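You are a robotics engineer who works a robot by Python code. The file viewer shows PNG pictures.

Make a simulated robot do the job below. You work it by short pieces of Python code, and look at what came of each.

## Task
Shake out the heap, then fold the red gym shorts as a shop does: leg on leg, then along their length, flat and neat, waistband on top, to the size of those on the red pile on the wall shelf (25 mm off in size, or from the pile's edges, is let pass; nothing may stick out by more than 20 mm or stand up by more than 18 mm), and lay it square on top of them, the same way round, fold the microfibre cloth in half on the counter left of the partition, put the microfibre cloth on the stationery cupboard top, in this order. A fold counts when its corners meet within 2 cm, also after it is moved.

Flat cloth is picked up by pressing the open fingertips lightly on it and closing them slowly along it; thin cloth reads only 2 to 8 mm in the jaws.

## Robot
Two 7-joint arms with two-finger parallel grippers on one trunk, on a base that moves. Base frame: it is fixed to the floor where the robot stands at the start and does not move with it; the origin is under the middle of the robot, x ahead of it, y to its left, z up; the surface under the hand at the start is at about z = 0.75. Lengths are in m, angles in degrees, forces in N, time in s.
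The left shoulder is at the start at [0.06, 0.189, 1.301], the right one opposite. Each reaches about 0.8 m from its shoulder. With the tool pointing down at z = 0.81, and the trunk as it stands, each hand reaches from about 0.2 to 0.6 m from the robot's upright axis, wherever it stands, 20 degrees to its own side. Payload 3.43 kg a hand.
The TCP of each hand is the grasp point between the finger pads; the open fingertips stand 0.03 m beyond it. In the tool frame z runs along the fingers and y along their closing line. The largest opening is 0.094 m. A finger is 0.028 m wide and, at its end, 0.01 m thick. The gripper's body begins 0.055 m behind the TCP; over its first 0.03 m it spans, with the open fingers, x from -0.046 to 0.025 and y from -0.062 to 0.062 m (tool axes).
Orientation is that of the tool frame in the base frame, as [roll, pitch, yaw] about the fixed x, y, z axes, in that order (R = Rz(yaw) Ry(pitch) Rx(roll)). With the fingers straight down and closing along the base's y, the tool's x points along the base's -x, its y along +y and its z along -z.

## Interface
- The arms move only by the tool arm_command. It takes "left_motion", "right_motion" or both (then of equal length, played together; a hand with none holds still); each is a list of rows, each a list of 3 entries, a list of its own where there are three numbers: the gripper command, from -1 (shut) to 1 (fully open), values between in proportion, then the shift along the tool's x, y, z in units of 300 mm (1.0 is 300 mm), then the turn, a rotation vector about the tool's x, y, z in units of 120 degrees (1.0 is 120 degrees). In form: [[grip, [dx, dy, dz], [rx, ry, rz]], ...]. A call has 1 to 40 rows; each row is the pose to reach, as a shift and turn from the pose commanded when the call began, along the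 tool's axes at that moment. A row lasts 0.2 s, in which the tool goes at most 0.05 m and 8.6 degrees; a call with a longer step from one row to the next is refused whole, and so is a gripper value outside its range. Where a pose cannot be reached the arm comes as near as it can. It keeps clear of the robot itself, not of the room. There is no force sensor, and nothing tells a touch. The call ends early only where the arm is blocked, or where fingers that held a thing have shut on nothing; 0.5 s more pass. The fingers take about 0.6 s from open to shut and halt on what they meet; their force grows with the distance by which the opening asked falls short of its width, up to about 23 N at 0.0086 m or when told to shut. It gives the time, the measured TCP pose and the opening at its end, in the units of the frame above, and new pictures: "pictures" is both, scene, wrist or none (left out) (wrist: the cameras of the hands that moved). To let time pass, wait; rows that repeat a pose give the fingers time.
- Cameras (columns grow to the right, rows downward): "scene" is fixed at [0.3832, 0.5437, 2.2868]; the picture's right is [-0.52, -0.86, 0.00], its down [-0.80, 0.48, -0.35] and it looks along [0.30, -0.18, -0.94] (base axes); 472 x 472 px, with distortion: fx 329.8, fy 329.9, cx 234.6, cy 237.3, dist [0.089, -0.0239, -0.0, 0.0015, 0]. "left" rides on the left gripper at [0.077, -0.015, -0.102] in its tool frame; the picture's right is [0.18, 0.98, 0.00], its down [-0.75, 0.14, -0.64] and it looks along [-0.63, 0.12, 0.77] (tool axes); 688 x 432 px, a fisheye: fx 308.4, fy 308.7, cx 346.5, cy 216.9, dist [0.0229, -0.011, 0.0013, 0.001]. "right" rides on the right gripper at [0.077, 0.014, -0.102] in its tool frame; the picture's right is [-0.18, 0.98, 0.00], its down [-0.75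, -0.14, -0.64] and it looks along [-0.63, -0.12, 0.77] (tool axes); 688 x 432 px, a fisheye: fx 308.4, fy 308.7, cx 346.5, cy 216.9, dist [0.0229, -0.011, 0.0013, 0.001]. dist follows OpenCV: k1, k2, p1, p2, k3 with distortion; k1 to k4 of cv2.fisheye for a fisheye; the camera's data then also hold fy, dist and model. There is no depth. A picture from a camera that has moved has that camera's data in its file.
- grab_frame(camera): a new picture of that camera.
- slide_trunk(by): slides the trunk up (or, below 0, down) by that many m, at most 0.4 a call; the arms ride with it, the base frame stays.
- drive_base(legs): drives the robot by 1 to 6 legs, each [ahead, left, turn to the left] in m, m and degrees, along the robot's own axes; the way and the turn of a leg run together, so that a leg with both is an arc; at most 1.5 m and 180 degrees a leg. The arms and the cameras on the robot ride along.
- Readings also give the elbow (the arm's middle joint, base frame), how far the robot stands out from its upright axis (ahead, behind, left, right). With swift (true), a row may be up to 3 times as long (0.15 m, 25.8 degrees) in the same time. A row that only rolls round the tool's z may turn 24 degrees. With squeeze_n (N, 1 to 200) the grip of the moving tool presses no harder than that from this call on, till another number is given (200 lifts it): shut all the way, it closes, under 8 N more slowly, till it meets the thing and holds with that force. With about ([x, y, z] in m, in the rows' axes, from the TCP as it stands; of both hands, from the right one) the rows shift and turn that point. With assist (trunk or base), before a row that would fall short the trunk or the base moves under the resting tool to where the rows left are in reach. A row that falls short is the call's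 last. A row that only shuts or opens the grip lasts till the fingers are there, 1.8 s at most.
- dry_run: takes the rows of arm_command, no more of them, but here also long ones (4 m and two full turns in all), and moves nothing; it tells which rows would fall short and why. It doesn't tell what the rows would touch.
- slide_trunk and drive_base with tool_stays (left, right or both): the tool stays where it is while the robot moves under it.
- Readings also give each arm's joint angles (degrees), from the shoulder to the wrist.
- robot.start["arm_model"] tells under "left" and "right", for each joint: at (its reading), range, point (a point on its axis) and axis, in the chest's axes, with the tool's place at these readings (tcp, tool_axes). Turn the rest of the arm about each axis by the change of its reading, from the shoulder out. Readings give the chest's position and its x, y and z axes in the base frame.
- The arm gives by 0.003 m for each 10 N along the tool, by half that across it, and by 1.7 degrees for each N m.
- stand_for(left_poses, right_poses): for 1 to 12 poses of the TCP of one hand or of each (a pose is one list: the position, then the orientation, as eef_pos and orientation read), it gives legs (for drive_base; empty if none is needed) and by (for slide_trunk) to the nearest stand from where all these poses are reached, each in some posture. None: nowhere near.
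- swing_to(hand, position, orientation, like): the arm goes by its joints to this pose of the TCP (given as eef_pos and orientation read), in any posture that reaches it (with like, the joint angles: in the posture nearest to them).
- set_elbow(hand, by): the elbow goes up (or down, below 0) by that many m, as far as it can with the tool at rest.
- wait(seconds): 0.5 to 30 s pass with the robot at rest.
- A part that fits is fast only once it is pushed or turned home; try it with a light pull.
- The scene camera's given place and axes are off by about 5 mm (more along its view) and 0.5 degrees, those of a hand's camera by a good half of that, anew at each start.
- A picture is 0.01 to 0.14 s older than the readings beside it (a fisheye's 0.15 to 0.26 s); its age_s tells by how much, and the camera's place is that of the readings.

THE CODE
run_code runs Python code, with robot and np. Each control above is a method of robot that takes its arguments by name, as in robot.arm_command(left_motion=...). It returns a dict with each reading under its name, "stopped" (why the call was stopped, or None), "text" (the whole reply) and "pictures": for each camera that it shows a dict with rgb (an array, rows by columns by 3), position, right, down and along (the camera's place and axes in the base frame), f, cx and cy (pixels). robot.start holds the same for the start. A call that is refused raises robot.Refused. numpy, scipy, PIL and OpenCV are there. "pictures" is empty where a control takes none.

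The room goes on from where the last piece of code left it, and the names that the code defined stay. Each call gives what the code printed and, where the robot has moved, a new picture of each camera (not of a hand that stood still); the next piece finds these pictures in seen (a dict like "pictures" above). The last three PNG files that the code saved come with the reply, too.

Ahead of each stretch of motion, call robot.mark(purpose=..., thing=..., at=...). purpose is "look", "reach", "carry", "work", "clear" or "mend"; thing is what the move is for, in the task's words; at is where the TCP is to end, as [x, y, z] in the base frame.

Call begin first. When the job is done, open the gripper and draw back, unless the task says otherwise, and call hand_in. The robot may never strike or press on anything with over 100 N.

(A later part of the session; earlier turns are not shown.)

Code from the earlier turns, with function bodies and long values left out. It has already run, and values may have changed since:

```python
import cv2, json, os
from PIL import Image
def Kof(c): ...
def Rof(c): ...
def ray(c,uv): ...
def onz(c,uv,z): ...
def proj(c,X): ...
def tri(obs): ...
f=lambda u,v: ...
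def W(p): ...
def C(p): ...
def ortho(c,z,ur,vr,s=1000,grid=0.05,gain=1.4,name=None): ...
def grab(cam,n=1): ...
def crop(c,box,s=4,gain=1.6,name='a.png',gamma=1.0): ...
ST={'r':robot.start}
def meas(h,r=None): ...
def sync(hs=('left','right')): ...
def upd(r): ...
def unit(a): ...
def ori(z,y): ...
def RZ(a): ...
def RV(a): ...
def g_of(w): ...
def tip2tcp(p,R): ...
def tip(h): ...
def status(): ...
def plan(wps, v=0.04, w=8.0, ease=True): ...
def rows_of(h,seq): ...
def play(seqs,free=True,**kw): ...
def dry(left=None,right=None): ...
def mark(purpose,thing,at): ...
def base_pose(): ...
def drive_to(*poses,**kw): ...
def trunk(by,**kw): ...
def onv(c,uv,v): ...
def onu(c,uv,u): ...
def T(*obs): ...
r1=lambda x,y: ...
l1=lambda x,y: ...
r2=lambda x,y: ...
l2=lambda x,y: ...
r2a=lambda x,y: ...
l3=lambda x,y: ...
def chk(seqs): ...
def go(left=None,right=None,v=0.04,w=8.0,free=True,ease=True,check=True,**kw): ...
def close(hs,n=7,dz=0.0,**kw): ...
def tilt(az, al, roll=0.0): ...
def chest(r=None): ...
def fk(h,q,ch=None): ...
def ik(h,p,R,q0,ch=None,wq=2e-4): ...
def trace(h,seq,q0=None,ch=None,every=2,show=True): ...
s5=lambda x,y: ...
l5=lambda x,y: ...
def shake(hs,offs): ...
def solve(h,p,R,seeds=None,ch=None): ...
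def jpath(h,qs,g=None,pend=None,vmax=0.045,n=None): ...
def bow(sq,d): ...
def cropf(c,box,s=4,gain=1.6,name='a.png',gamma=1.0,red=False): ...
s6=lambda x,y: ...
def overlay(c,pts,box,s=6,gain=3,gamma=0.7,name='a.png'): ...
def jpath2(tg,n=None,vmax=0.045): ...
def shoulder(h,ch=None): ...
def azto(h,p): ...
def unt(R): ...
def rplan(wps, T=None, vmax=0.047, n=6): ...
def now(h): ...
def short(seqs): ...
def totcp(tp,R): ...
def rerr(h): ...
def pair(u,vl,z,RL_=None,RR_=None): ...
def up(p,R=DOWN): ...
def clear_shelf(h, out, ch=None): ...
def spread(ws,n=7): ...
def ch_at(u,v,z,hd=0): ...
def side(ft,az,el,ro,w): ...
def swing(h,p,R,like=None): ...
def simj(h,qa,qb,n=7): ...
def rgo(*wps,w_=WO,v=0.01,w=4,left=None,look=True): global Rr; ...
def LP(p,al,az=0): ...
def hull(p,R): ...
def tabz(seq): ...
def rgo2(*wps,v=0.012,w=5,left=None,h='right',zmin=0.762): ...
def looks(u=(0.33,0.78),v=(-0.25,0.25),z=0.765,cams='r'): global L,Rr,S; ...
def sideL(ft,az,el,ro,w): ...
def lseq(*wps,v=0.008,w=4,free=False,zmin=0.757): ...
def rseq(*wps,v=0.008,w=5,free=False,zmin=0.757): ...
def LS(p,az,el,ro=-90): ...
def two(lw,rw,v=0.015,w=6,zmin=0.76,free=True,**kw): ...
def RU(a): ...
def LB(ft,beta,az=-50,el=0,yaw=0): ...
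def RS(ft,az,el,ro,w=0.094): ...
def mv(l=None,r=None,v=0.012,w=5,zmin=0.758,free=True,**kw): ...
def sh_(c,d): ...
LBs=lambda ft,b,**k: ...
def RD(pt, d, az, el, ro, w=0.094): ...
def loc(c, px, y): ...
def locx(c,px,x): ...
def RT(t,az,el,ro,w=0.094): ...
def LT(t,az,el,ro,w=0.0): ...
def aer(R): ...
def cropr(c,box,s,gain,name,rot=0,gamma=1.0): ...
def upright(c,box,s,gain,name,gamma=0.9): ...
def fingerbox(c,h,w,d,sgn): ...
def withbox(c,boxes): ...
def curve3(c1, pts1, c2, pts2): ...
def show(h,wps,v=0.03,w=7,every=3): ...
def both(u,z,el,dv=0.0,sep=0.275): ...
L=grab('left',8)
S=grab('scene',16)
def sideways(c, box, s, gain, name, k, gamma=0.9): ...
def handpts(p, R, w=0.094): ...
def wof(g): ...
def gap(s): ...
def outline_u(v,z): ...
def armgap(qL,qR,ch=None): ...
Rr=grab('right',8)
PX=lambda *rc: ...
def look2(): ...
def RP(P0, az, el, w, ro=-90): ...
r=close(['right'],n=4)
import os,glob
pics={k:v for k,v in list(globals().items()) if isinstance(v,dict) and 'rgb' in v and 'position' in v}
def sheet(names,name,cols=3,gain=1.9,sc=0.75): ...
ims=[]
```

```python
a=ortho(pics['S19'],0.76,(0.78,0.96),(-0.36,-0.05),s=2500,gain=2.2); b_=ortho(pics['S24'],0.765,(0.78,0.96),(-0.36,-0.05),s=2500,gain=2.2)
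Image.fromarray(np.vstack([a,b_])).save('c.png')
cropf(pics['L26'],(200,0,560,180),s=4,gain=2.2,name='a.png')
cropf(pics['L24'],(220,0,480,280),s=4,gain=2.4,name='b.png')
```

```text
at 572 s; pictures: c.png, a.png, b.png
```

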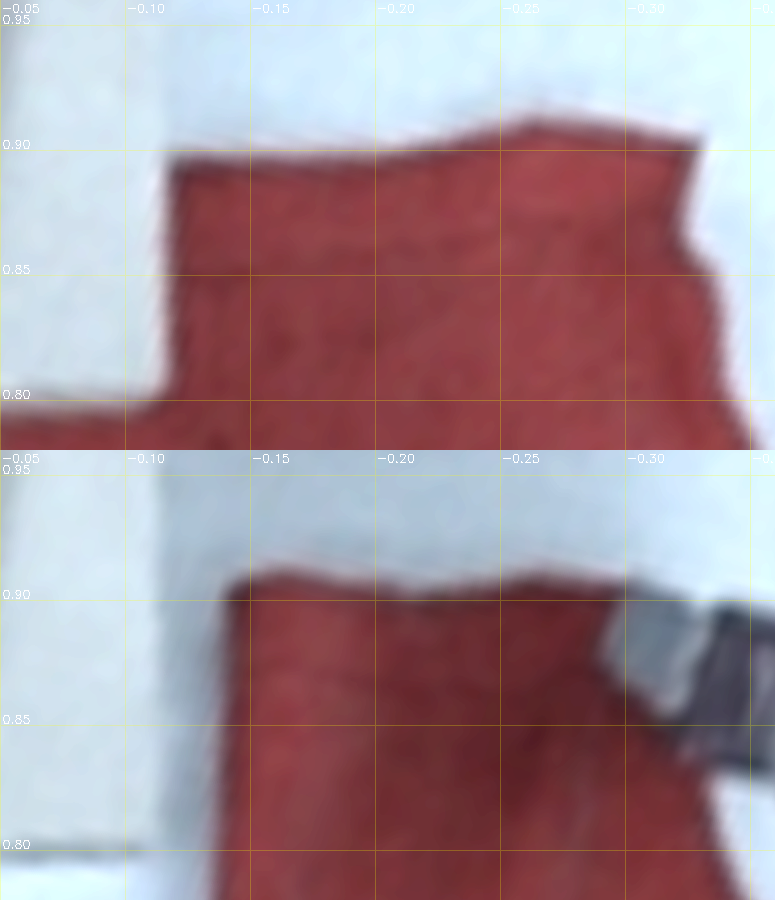

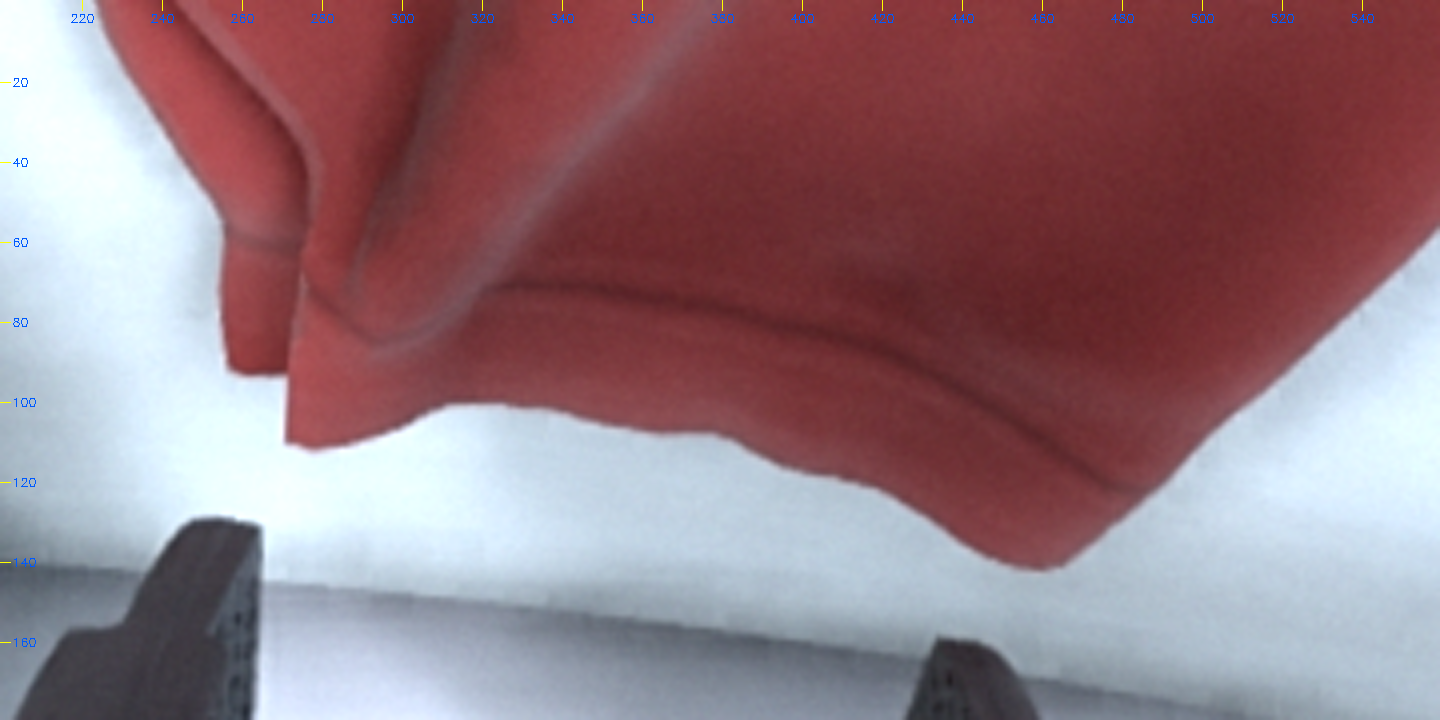

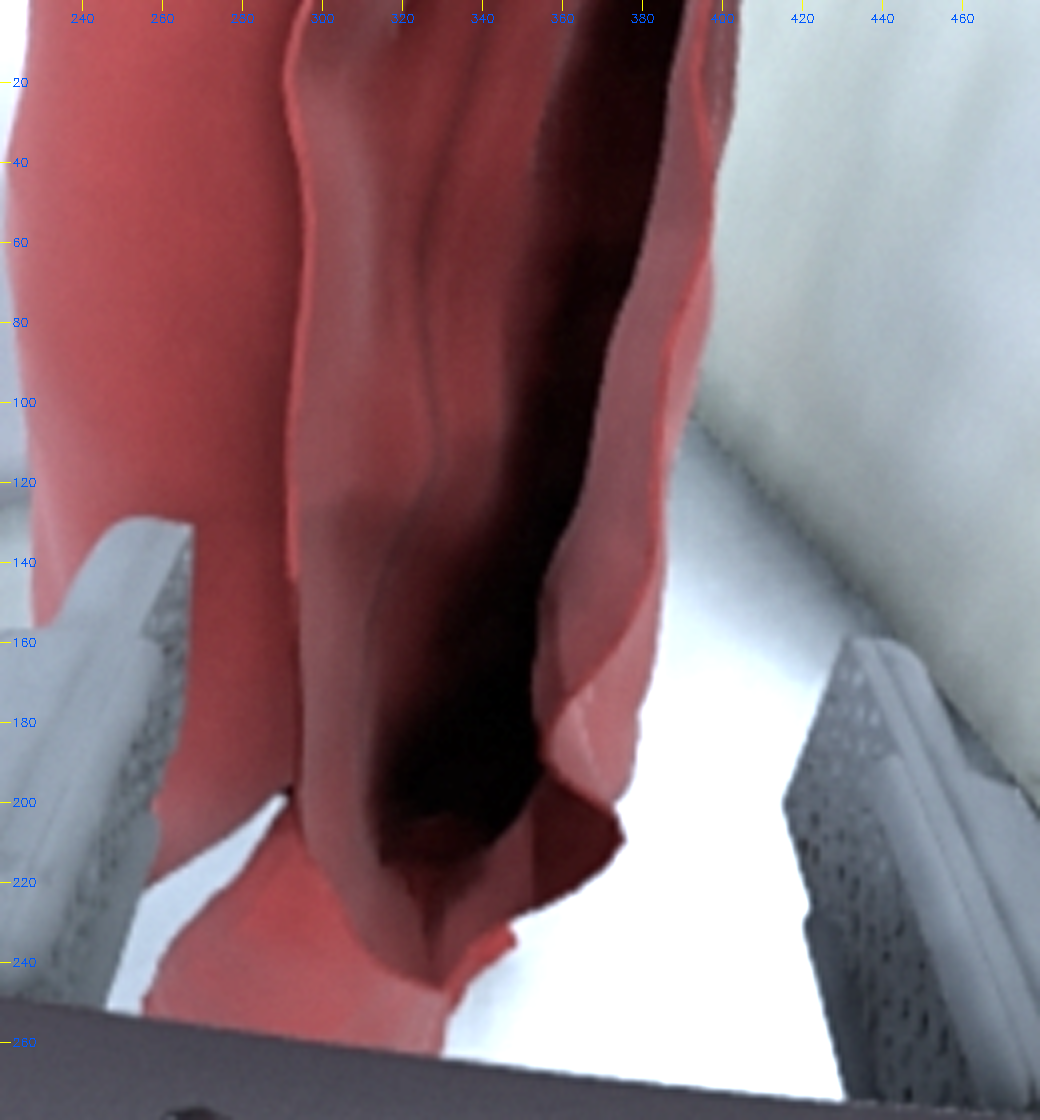

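```python
lw=[LT((0.338,-0.168,0.734),-15,0,90,0.055),LT((0.369,-0.178,0.7305),-10,0,90,0.046)]
mark('mend','red gym shorts',lw[-1][0])
s=show('left',lw,v=0.012,w=5); print(gap(s).min())
mv(l=lw,v=0.012,zmin=0.6,free=False)
def look3():
    looks(u=(0.28,0.6),v=(-0.45,-0.05),z=0.76,cams='lr')
    sideways(Rr,(280,100,480,290),s=5,gain=2.6,name='b.png',k=1,gamma=0.75)
    sideways(L,(250,20,450,260),s=5,gain=2.4,name='a.png',k=-1,gamma=0.75)
    ortho(S,0.76,(0.30,0.50),(-0.40,-0.10),s=4000,gain=2.2,name='c.png')
look3()
```

```text
left rows 6 short []
0 [ -22.   37.   53.  109.   -5. -109.  -92.] err 0.000 0.0 elb [ 0.16 -0.07  1.02] wr [ 0.11 -0.05  0.75]
3 [ -36.   42.   49.  101.   24. -101.  -85.] err 0.000 0.0 elb [ 0.14 -0.14  1.  ] wr [ 0.12 -0.12  0.73]
5 [-37.  44.  47.  98.  27. -98. -86.] err 0.000 0.0 elb [ 0.14 -0.14  1.  ] wr [ 0.14 -0.14  0.73]
shelf 0.515
0.097
w 0.0471 0.008 qL [-36.4, 40.3, 52.5, 94.2, 26.2, -96.6, -86.7] qR [19.1, 15.6, 76.1, 79.0, -59.5, -83.2, -82.3] tabz 9
at 574 s; pictures: scene, left, b.png, a.png, c.png
```

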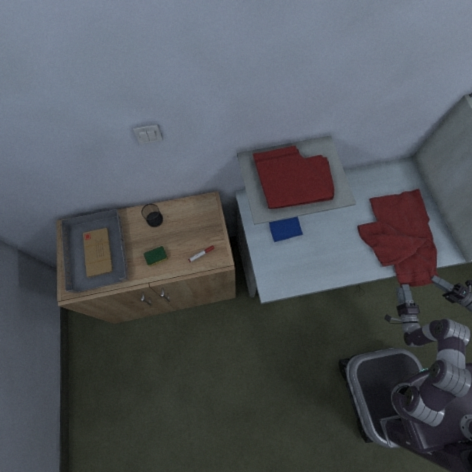

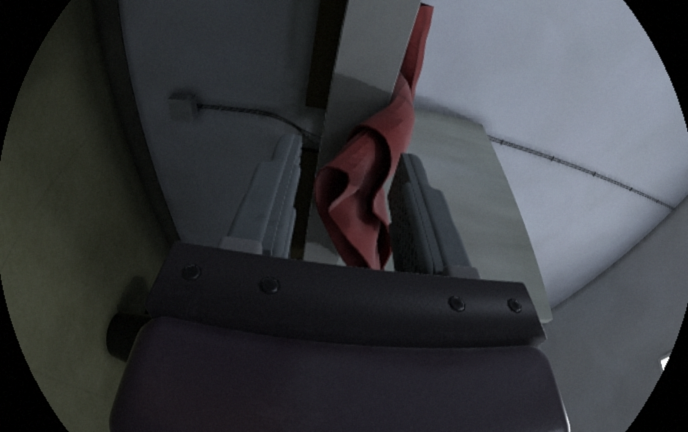

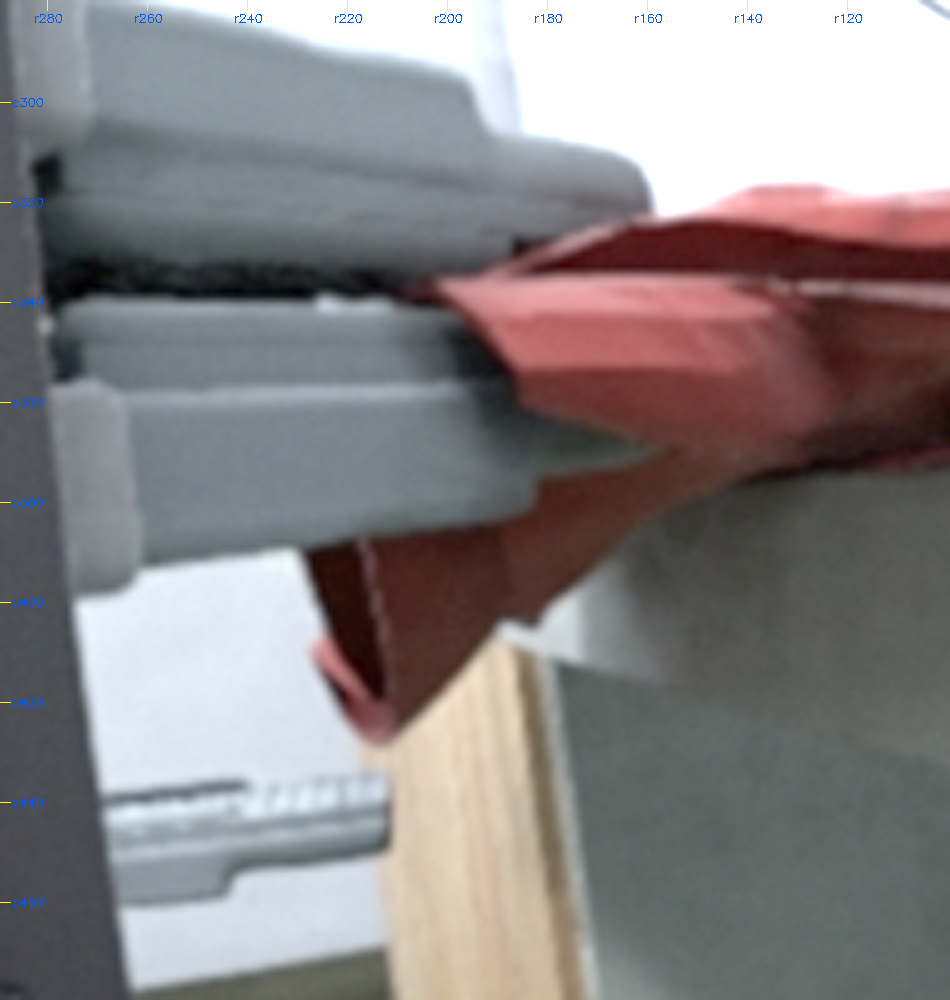

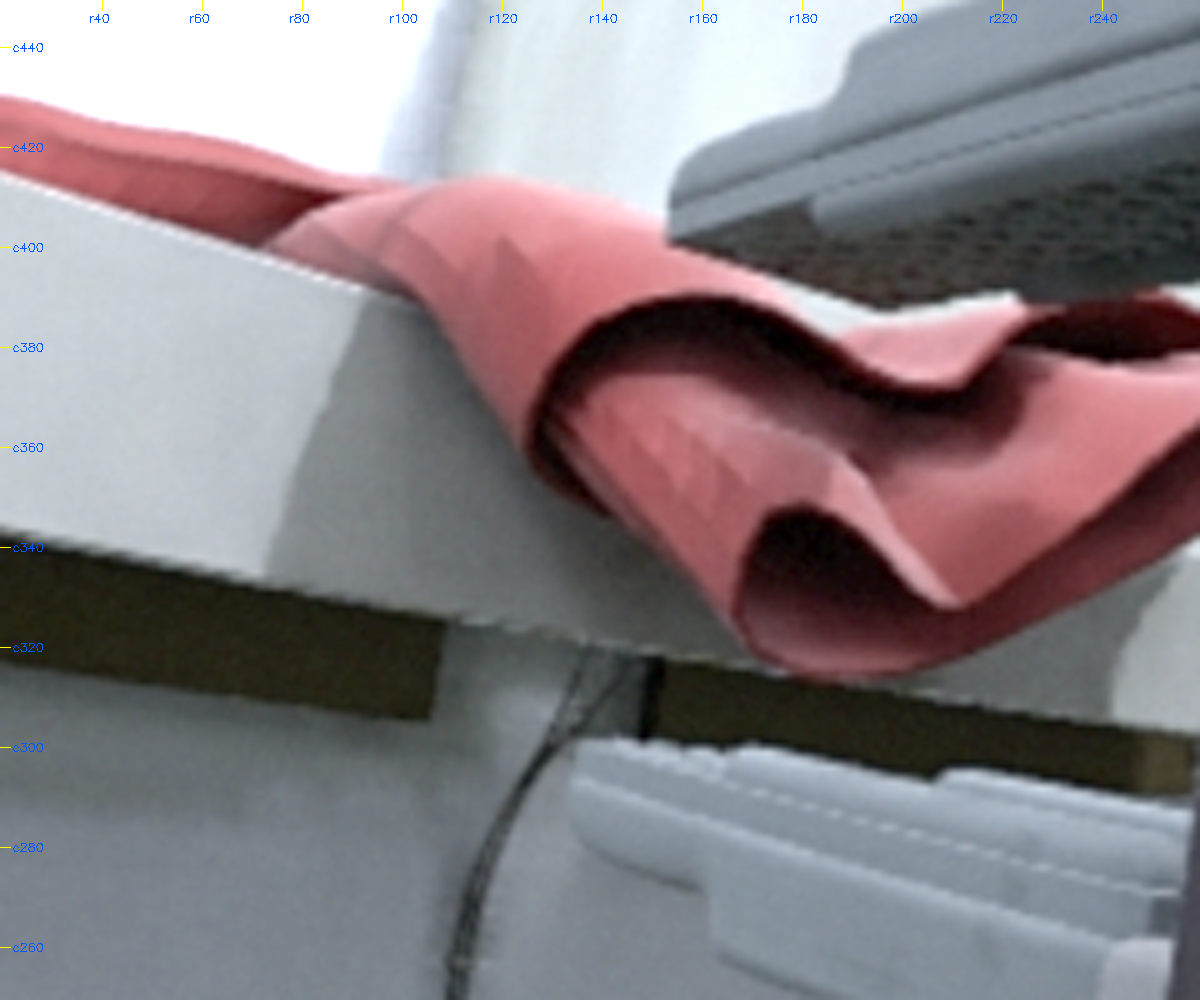

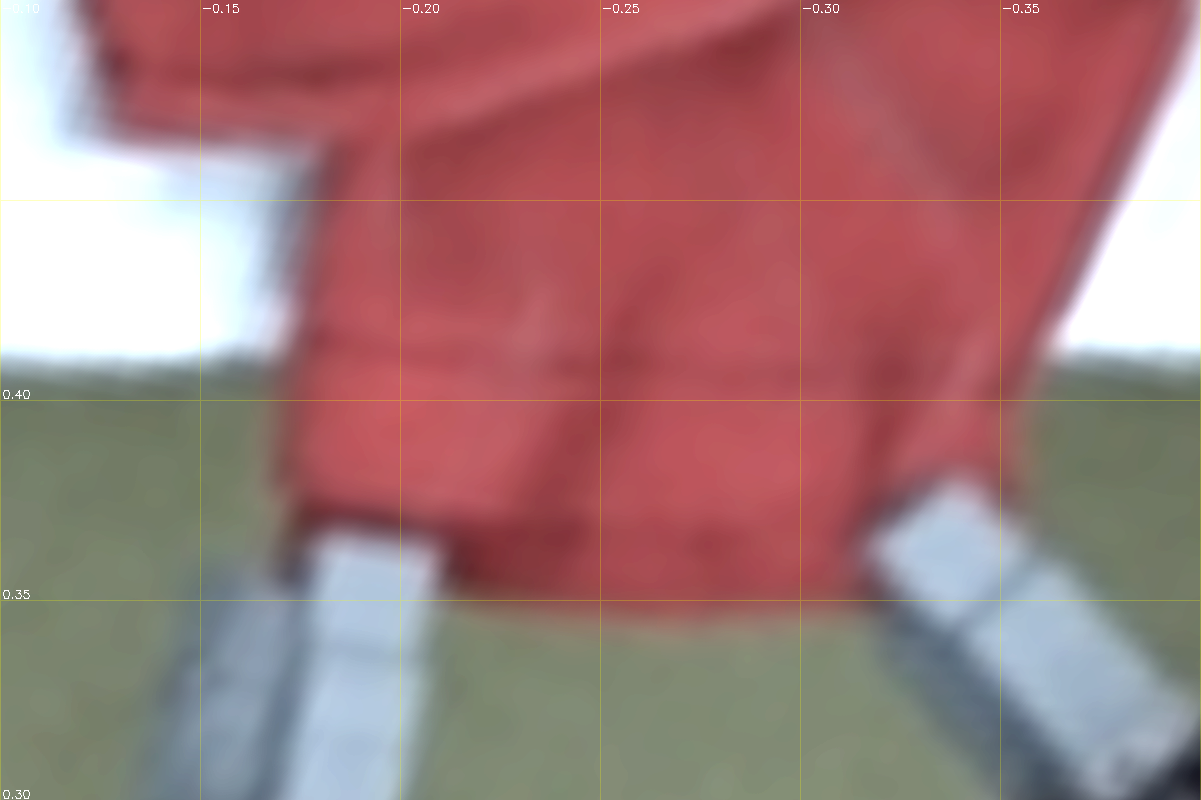

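```python
mv(l=[LT((0.3725,-0.179,0.731),-10,0,90,0.034),LT((0.3715,-0.179,0.733),-10,0,90,0.016)],v=0.003,zmin=0.6,free=False)
r=close(['left'],n=3); print(r['left_grip_width'])
lw=[LT((0.365,-0.179,0.745),-10,0,90),LT((0.362,-0.179,0.759),-10,0,90),LT((0.372,-0.179,0.762),-10,0,90),LT((0.385,-0.179,0.762),-10,0,90)]
mv(l=lw,v=0.006,zmin=0.6,free=False)
look3()
```

```text
w 0.016 0.008 qL [-36.3, 39.9, 52.2, 94.3, 26.0, -96.0, -87.0] qR [19.1, 15.6, 76.1, 79.0, -59.5, -83.2, -82.3] tabz 9
0.003
w 0.003 0.008 qL [-34.6, 34.7, 50.1, 97.6, 24.2, -92.2, -89.0] qR [19.0, 15.6, 76.1, 79.0, -59.5, -83.2, -82.3] tabz 9
at 579 s; pictures: scene, left, b.png, a.png, c.png
```

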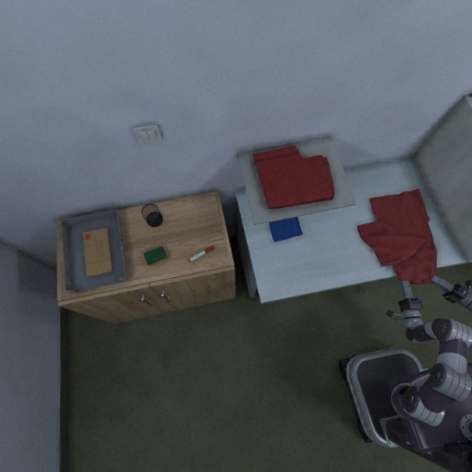

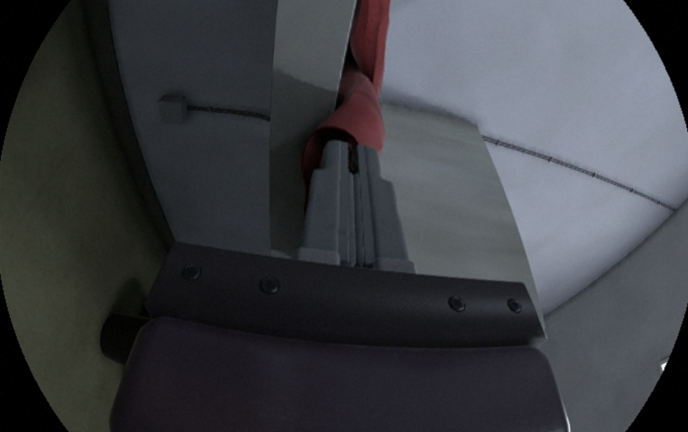

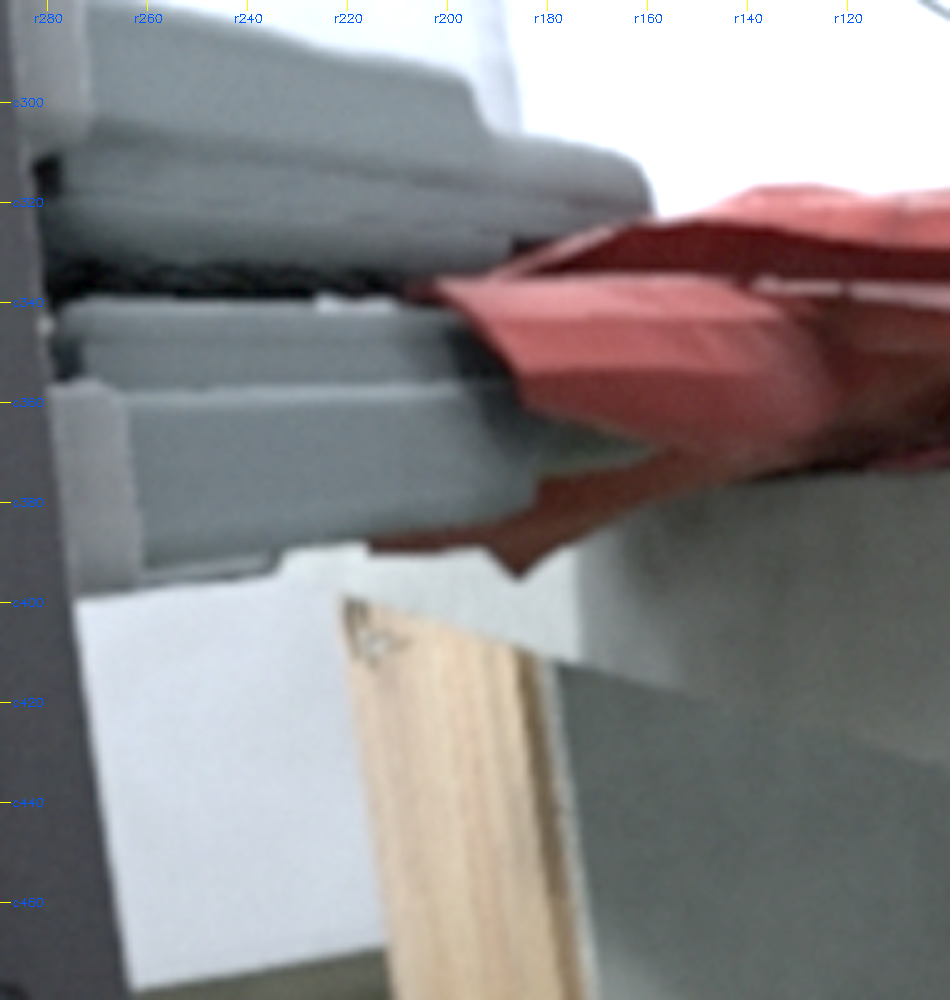

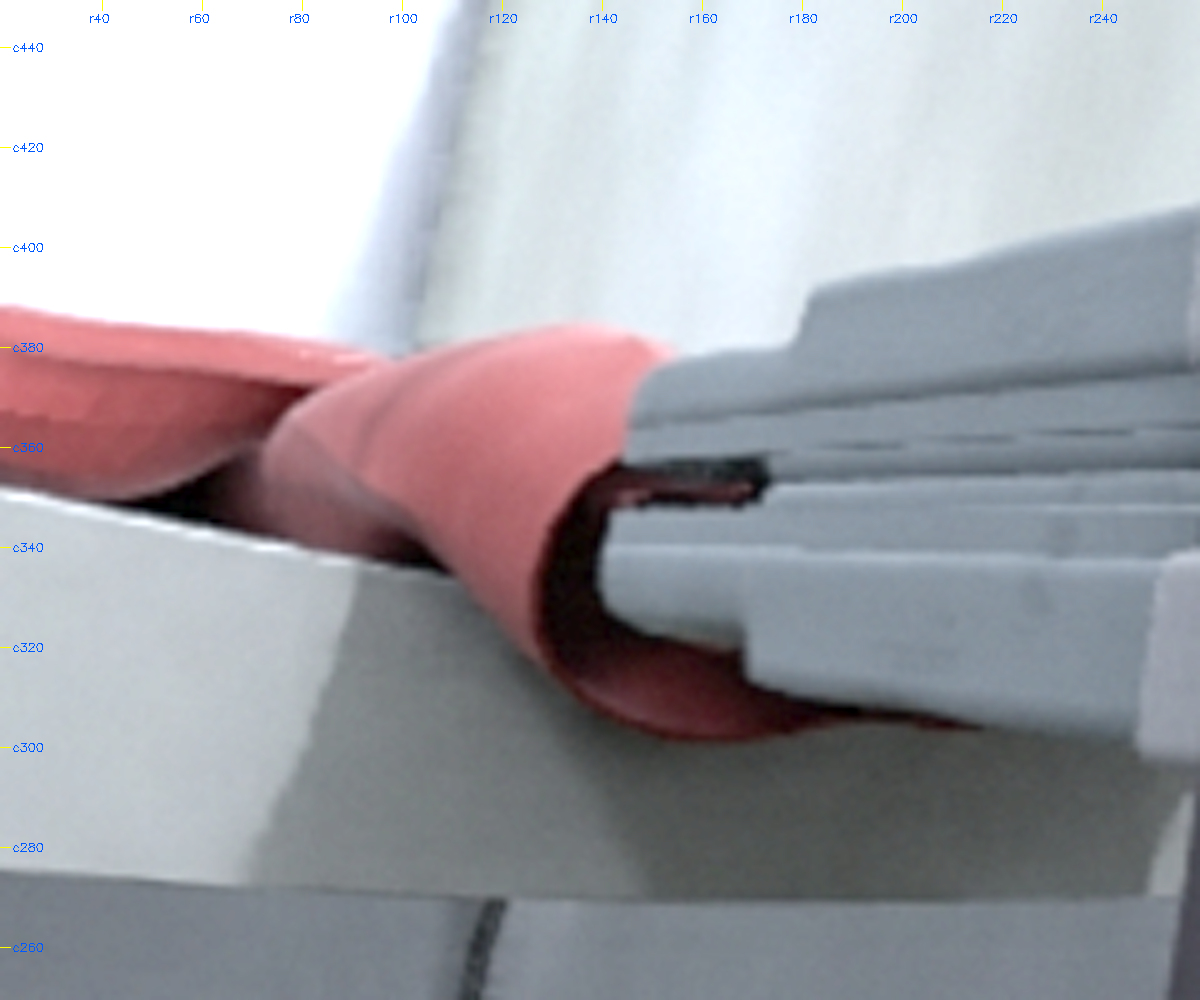

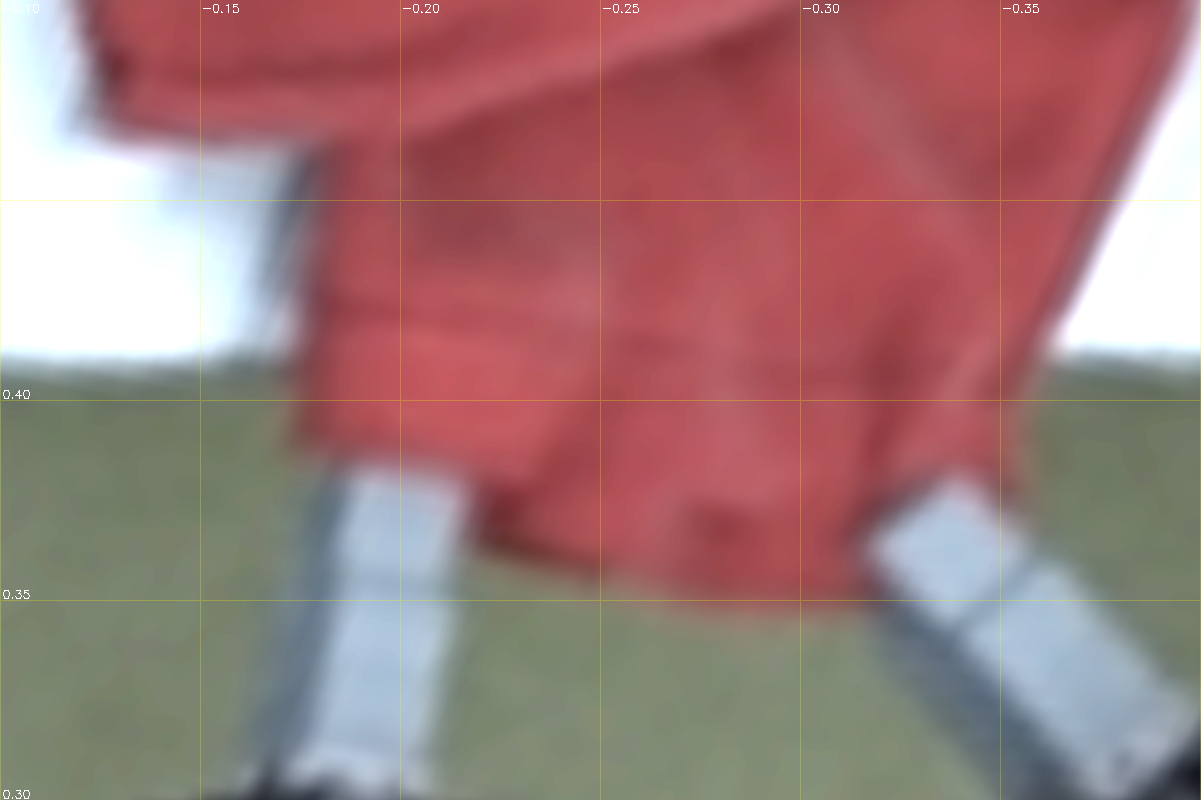

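```python
lw=[LT((0.385,-0.179,0.760),-10,0,90,0.03),LT((0.383,-0.179,0.757),-10,0,90,0.05),LT((0.374,-0.179,0.755),-10,0,90,0.055)]
mv(l=lw,v=0.004,zmin=0.6,free=False)
look3()
```

```text
w 0.054 0.008 qL [-36.0, 35.2, 51.3, 97.9, 25.6, -93.9, -88.1] qR [19.1, 15.6, 76.1, 79.0, -59.5, -83.2, -82.3] tabz 9
at 580 s; pictures: scene, left, b.png, a.png, c.png
```

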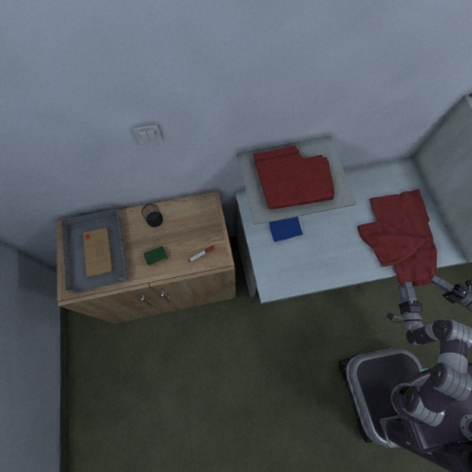

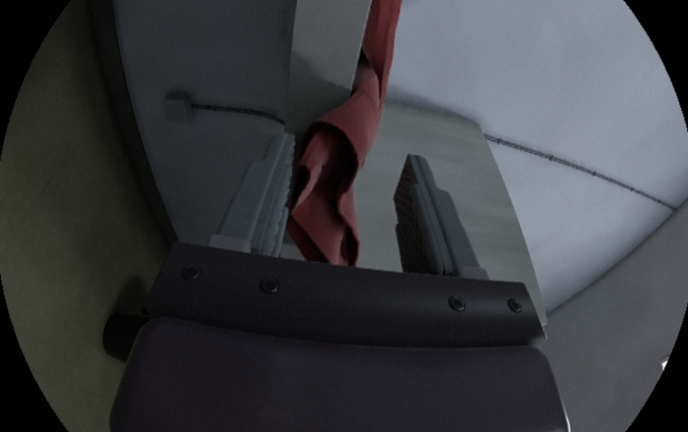

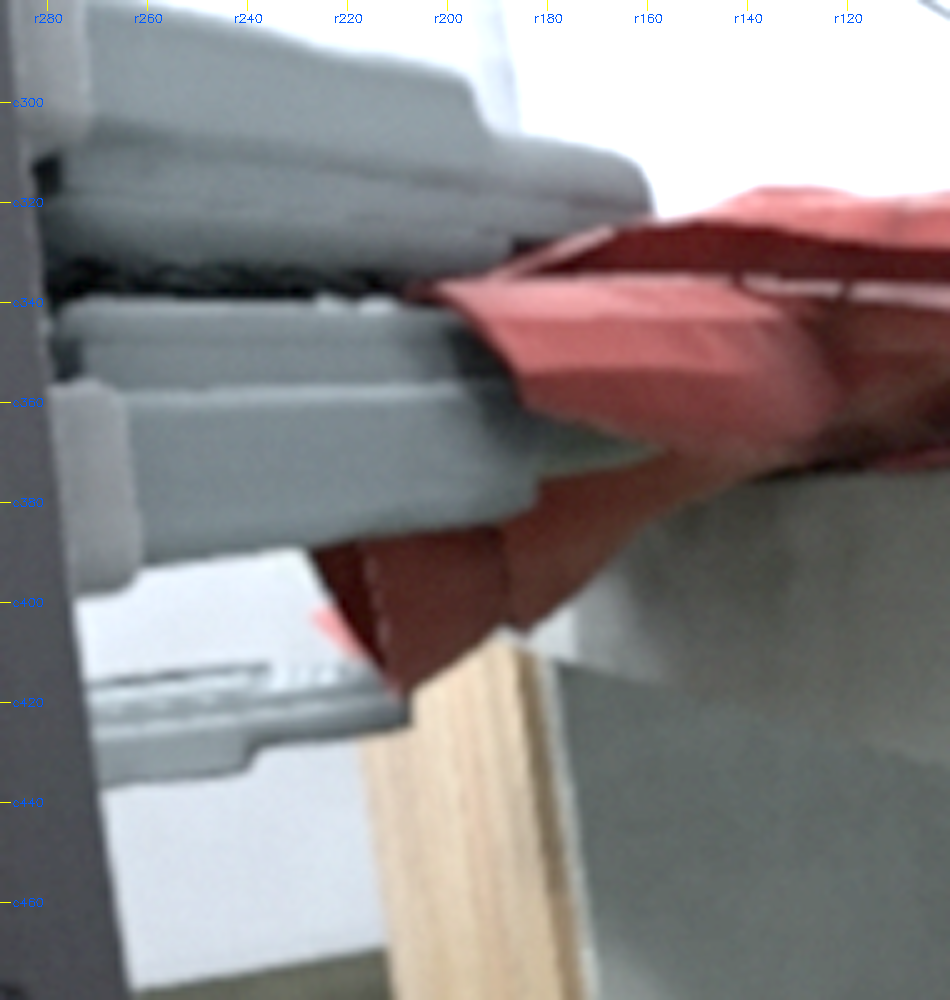

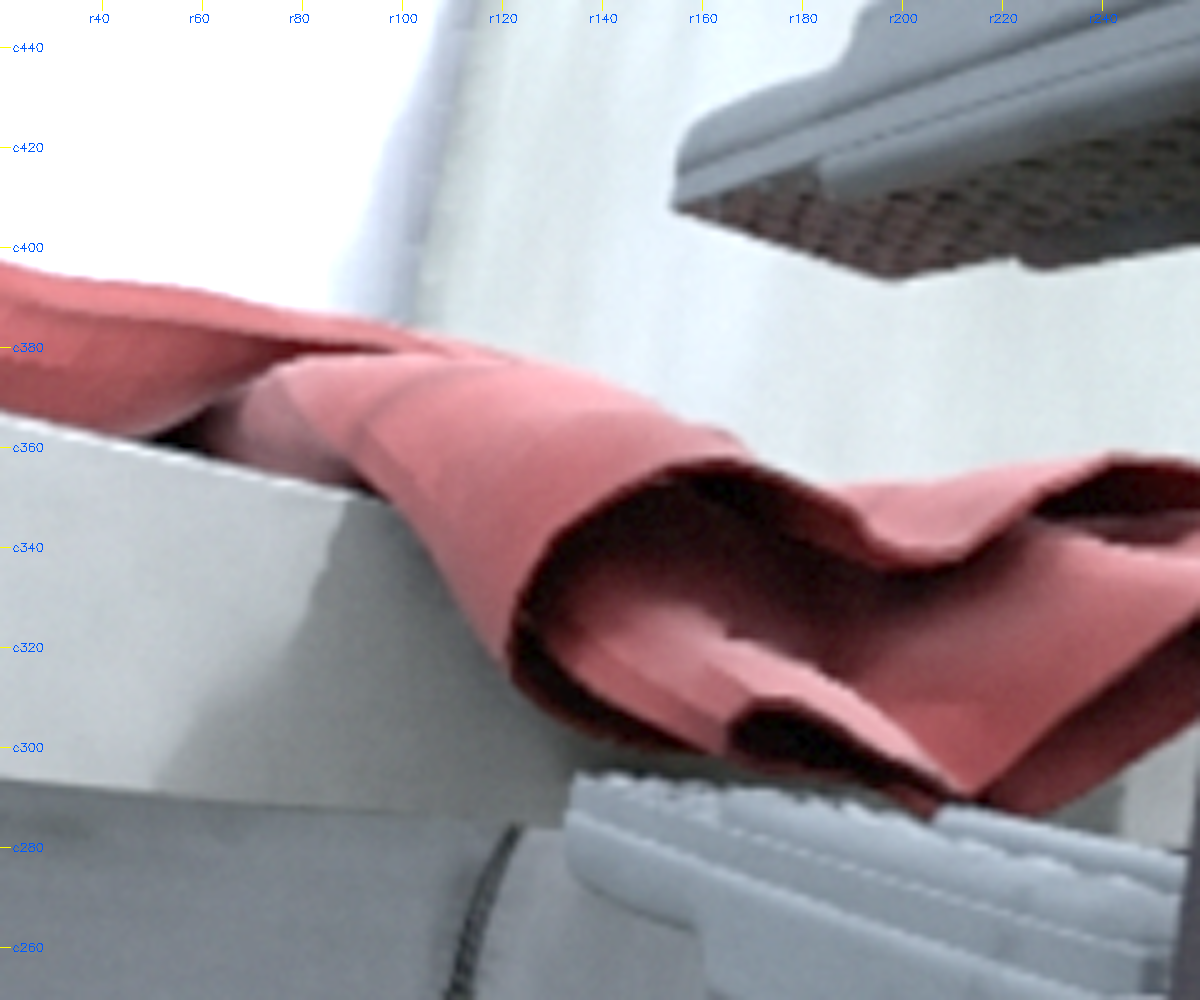

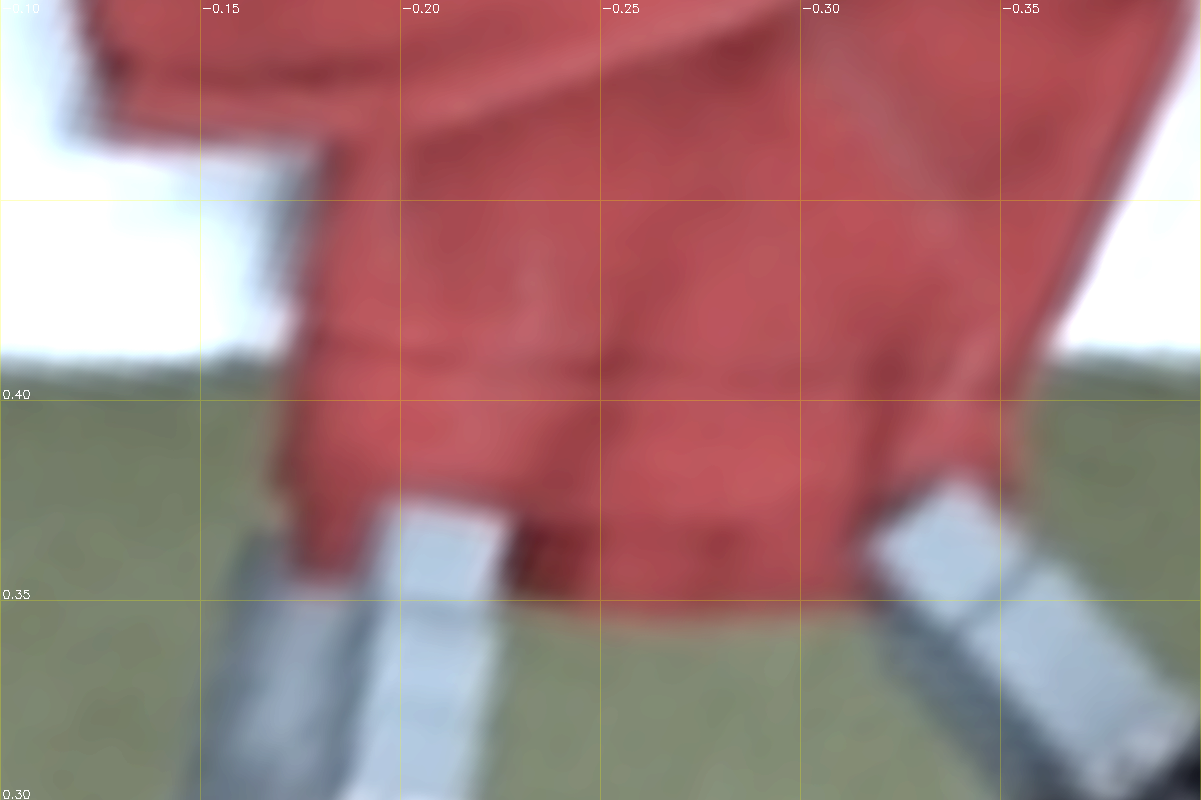

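```python
for u in (0.374,0.382): print(u,'outer',onu(L,PX((121,320),(130,342),(150,355),(165,358),(190,345),(205,336),(225,346)),u).round(3).tolist())
print('inner',onu(L,PX((135,328),(150,332),(175,330),(200,320)),0.378).round(3).tolist())
for u in (0.39,0.40): print(u,'ridge',onu(L,PX((120,377),(140,372),(100,379)),u).round(3).tolist())
print(C(L['position']).round(3)); status()
```

```text
0.374 outer [[0.374, -0.155, 0.74], [0.374, -0.158, 0.75], [0.374, -0.168, 0.758], [0.374, -0.177, 0.761], [0.374, -0.196, 0.758], [0.374, -0.208, 0.755], [0.374, -0.225, 0.764]]
0.382 outer [[0.382, -0.16, 0.74], [0.382, -0.164, 0.751], [0.382, -0.174, 0.759], [0.382, -0.184, 0.763], [0.382, -0.203, 0.759], [0.382, -0.217, 0.756], [0.382, -0.235, 0.766]]
inner [[0.378, -0.165, 0.745], [0.378, -0.173, 0.748], [0.378, -0.19, 0.749], [0.378, -0.211, 0.746]]
0.39 ridge [[0.39, -0.159, 0.767], [0.39, -0.172, 0.768], [0.39, -0.148, 0.765]]
0.4 ridge [[0.4, -0.165, 0.769], [0.4, -0.179, 0.77], [0.4, -0.153, 0.767]]
[ 0.258 -0.08   0.742]
t 579.8 stopped None base [-0.1332 -0.168 ] 0.2 chest z 0.9248
  left tcp [ 0.3449 -0.1739  0.7557] tip [ 0.3745 -0.1793  0.7556] z [ 0.98 -0.18 -0.  ] y [ 0. -0.  1.] w 0.054 err [ 0.0005 -0.0001  0.0007] 
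      q [-36.0, 35.2, 51.3, 97.9, 25.6, -93.9, -88.1] elb [ 0.131 -0.129  1.03 ]
  right tcp [ 0.3487 -0.3179  0.7693] tip [ 0.3717 -0.2987  0.7683] z [ 0.77  0.64 -0.03] y [-0.02 -0.03 -1.  ] w 0.008 err [-0.0001  0.0004 -0.0002] 
      q [19.1, 15.6, 76.1, 79.0, -59.5, -83.2, -82.3] elb [ 0.117 -0.423  1.039]
at 580 s; pictures: none, as the robot has not moved
```

```python
def LP(P0,az,el,w,ro=90):
    n=np.array([np.sin(np.radians(el))*np.cos(np.radians(az)),np.sin(np.radians(el))*np.sin(np.radians(az)),np.cos(np.radians(el))])
    p,R,g=LT(np.array(P0)+n*w/2,az,el,ro,w); return p,R,g_of(w)
lw=[LP((0.362,-0.179,0.718),-10,0,0.055),LP((0.338,-0.178,0.728),-10,0,0.045),LP((0.34,-0.18,0.751),-10,0,0.036),LP((0.366,-0.184,0.752),-10,0,0.032)]
s=show('left',lw,v=0.01,w=5)
mv(l=lw,v=0.01,zmin=0.6,free=False)
look3()
sideways(L,(270,80,410,230),s=7,gain=2.8,name='a.png',k=-1,gamma=0.65)
```

```text
left rows 9 short []
0 [-37.  36.  52.  97.  26. -94. -88.] err 0.000 0.0 elb [ 0.13 -0.13  1.02] wr [ 0.14 -0.14  0.75]
3 [-41.  35.  55. 100.  31. -98. -85.] err 0.000 0.0 elb [ 0.12 -0.14  1.02] wr [ 0.11 -0.14  0.75]
6 [-40.  32.  53. 102.  30. -96. -87.] err 0.000 0.0 elb [ 0.11 -0.14  1.04] wr [ 0.12 -0.14  0.77]
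8 [-38.  33.  51. 100.  28. -93. -88.] err 0.000 0.0 elb [ 0.12 -0.13  1.04] wr [ 0.13 -0.14  0.77]
shelf 0.497
w 0.0331 0.008 qL [-38.0, 32.6, 51.3, 100.0, 27.6, -93.8, -88.0] qR [19.1, 15.6, 76.1, 79.0, -59.5, -83.2, -82.3] tabz 9
at 582 s; pictures: scene, left, b.png, c.png, a.png
```

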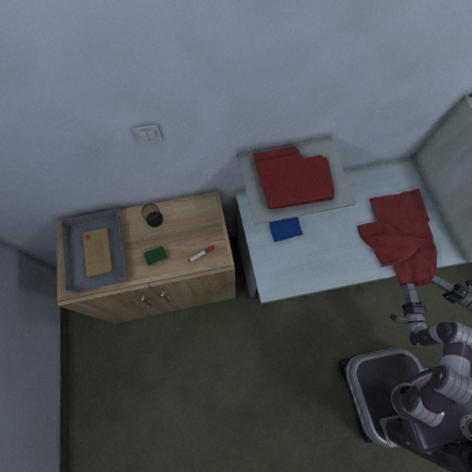

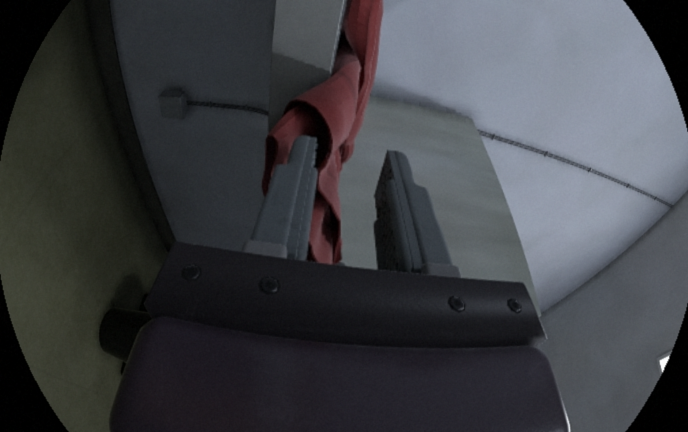

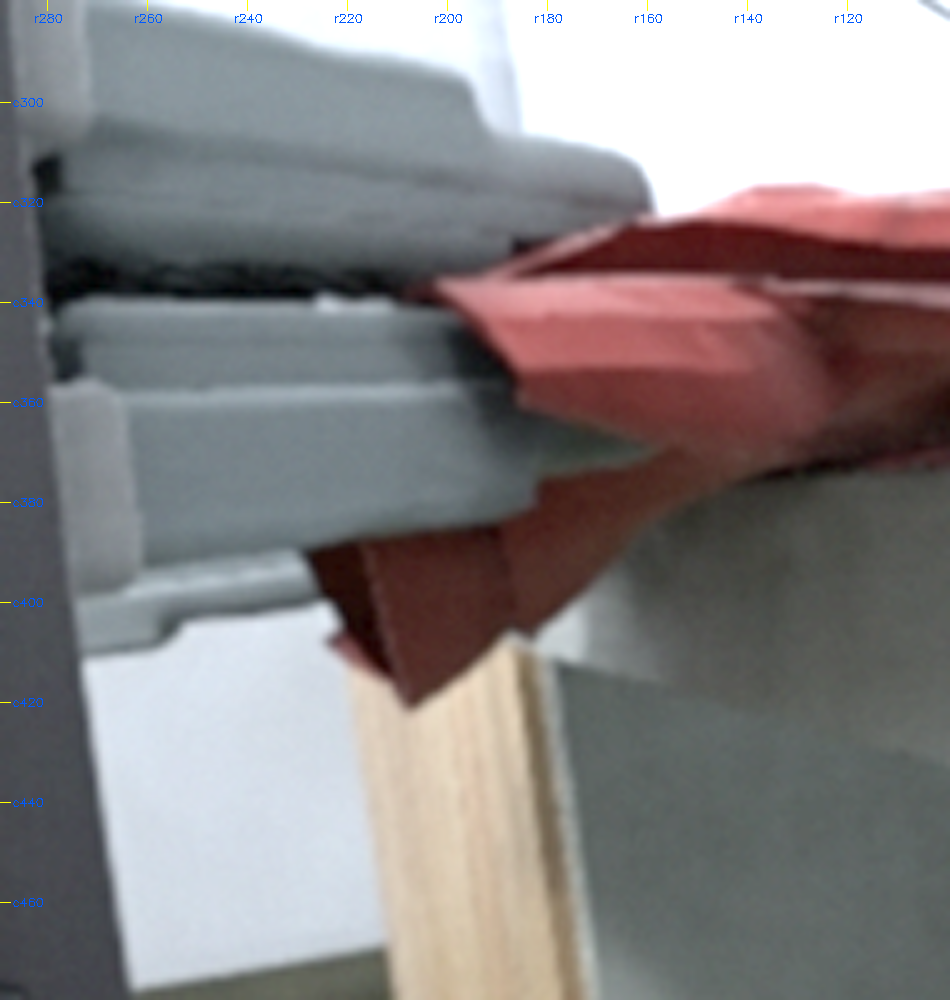

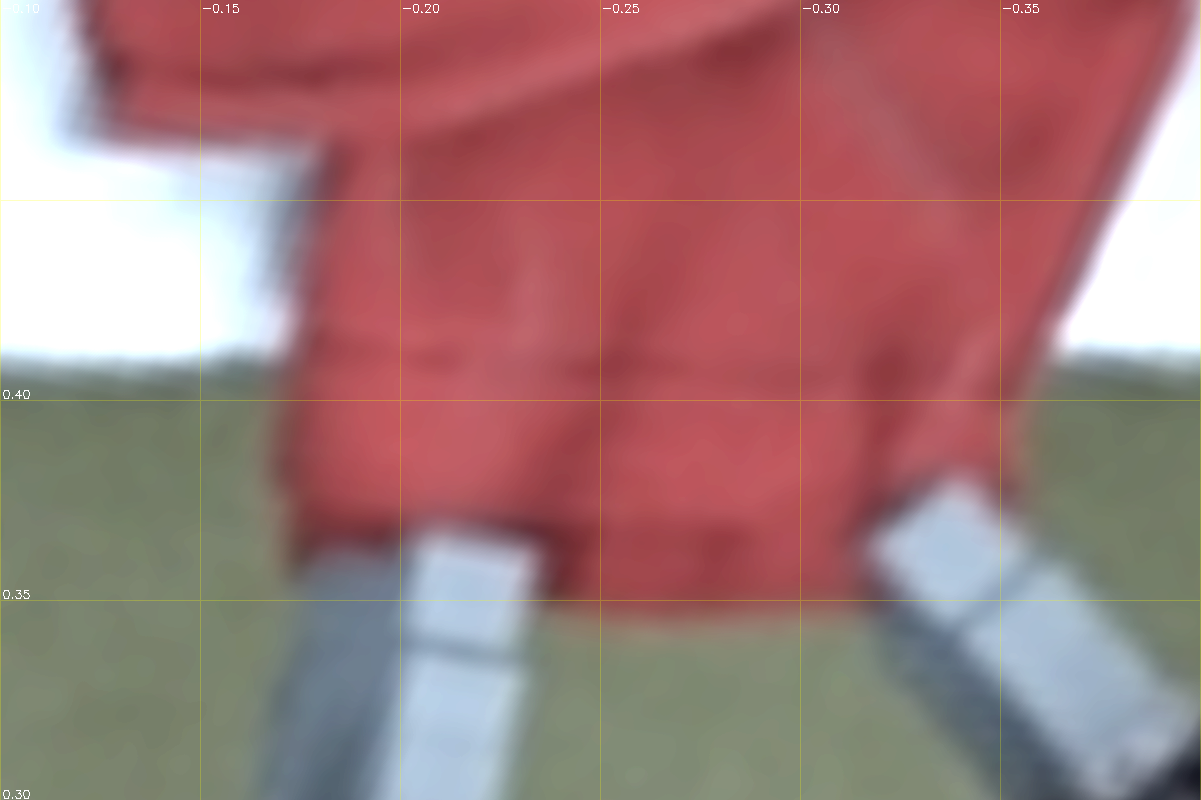

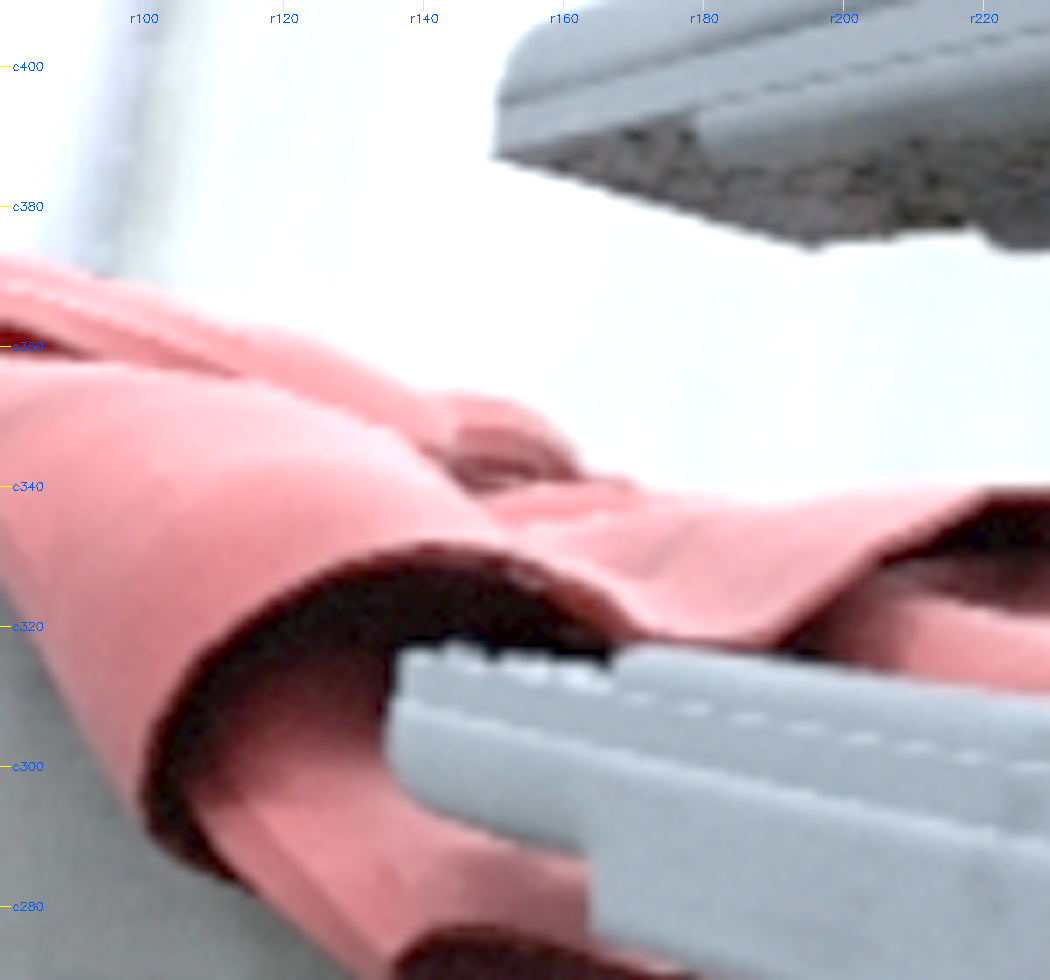

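```python
lw=[LP((0.374,-0.181,0.7505),-10,0,0.032),LP((0.386,-0.182,0.7515),-10,0,0.032),LP((0.399,-0.184,0.756),-10,0,0.03)]
mv(l=lw,v=0.006,zmin=0.6,free=False)
look3()
sideways(L,(270,80,410,230),s=7,gain=2.8,name='a.png',k=-1,gamma=0.65)
```

```text
w 0.03 0.008 qL [-34.0, 34.3, 48.5, 96.6, 23.5, -89.5, -90.2] qR [19.0, 15.6, 76.1, 79.0, -59.5, -83.2, -82.3] tabz 9
at 584 s; pictures: scene, left, b.png, c.png, a.png
```

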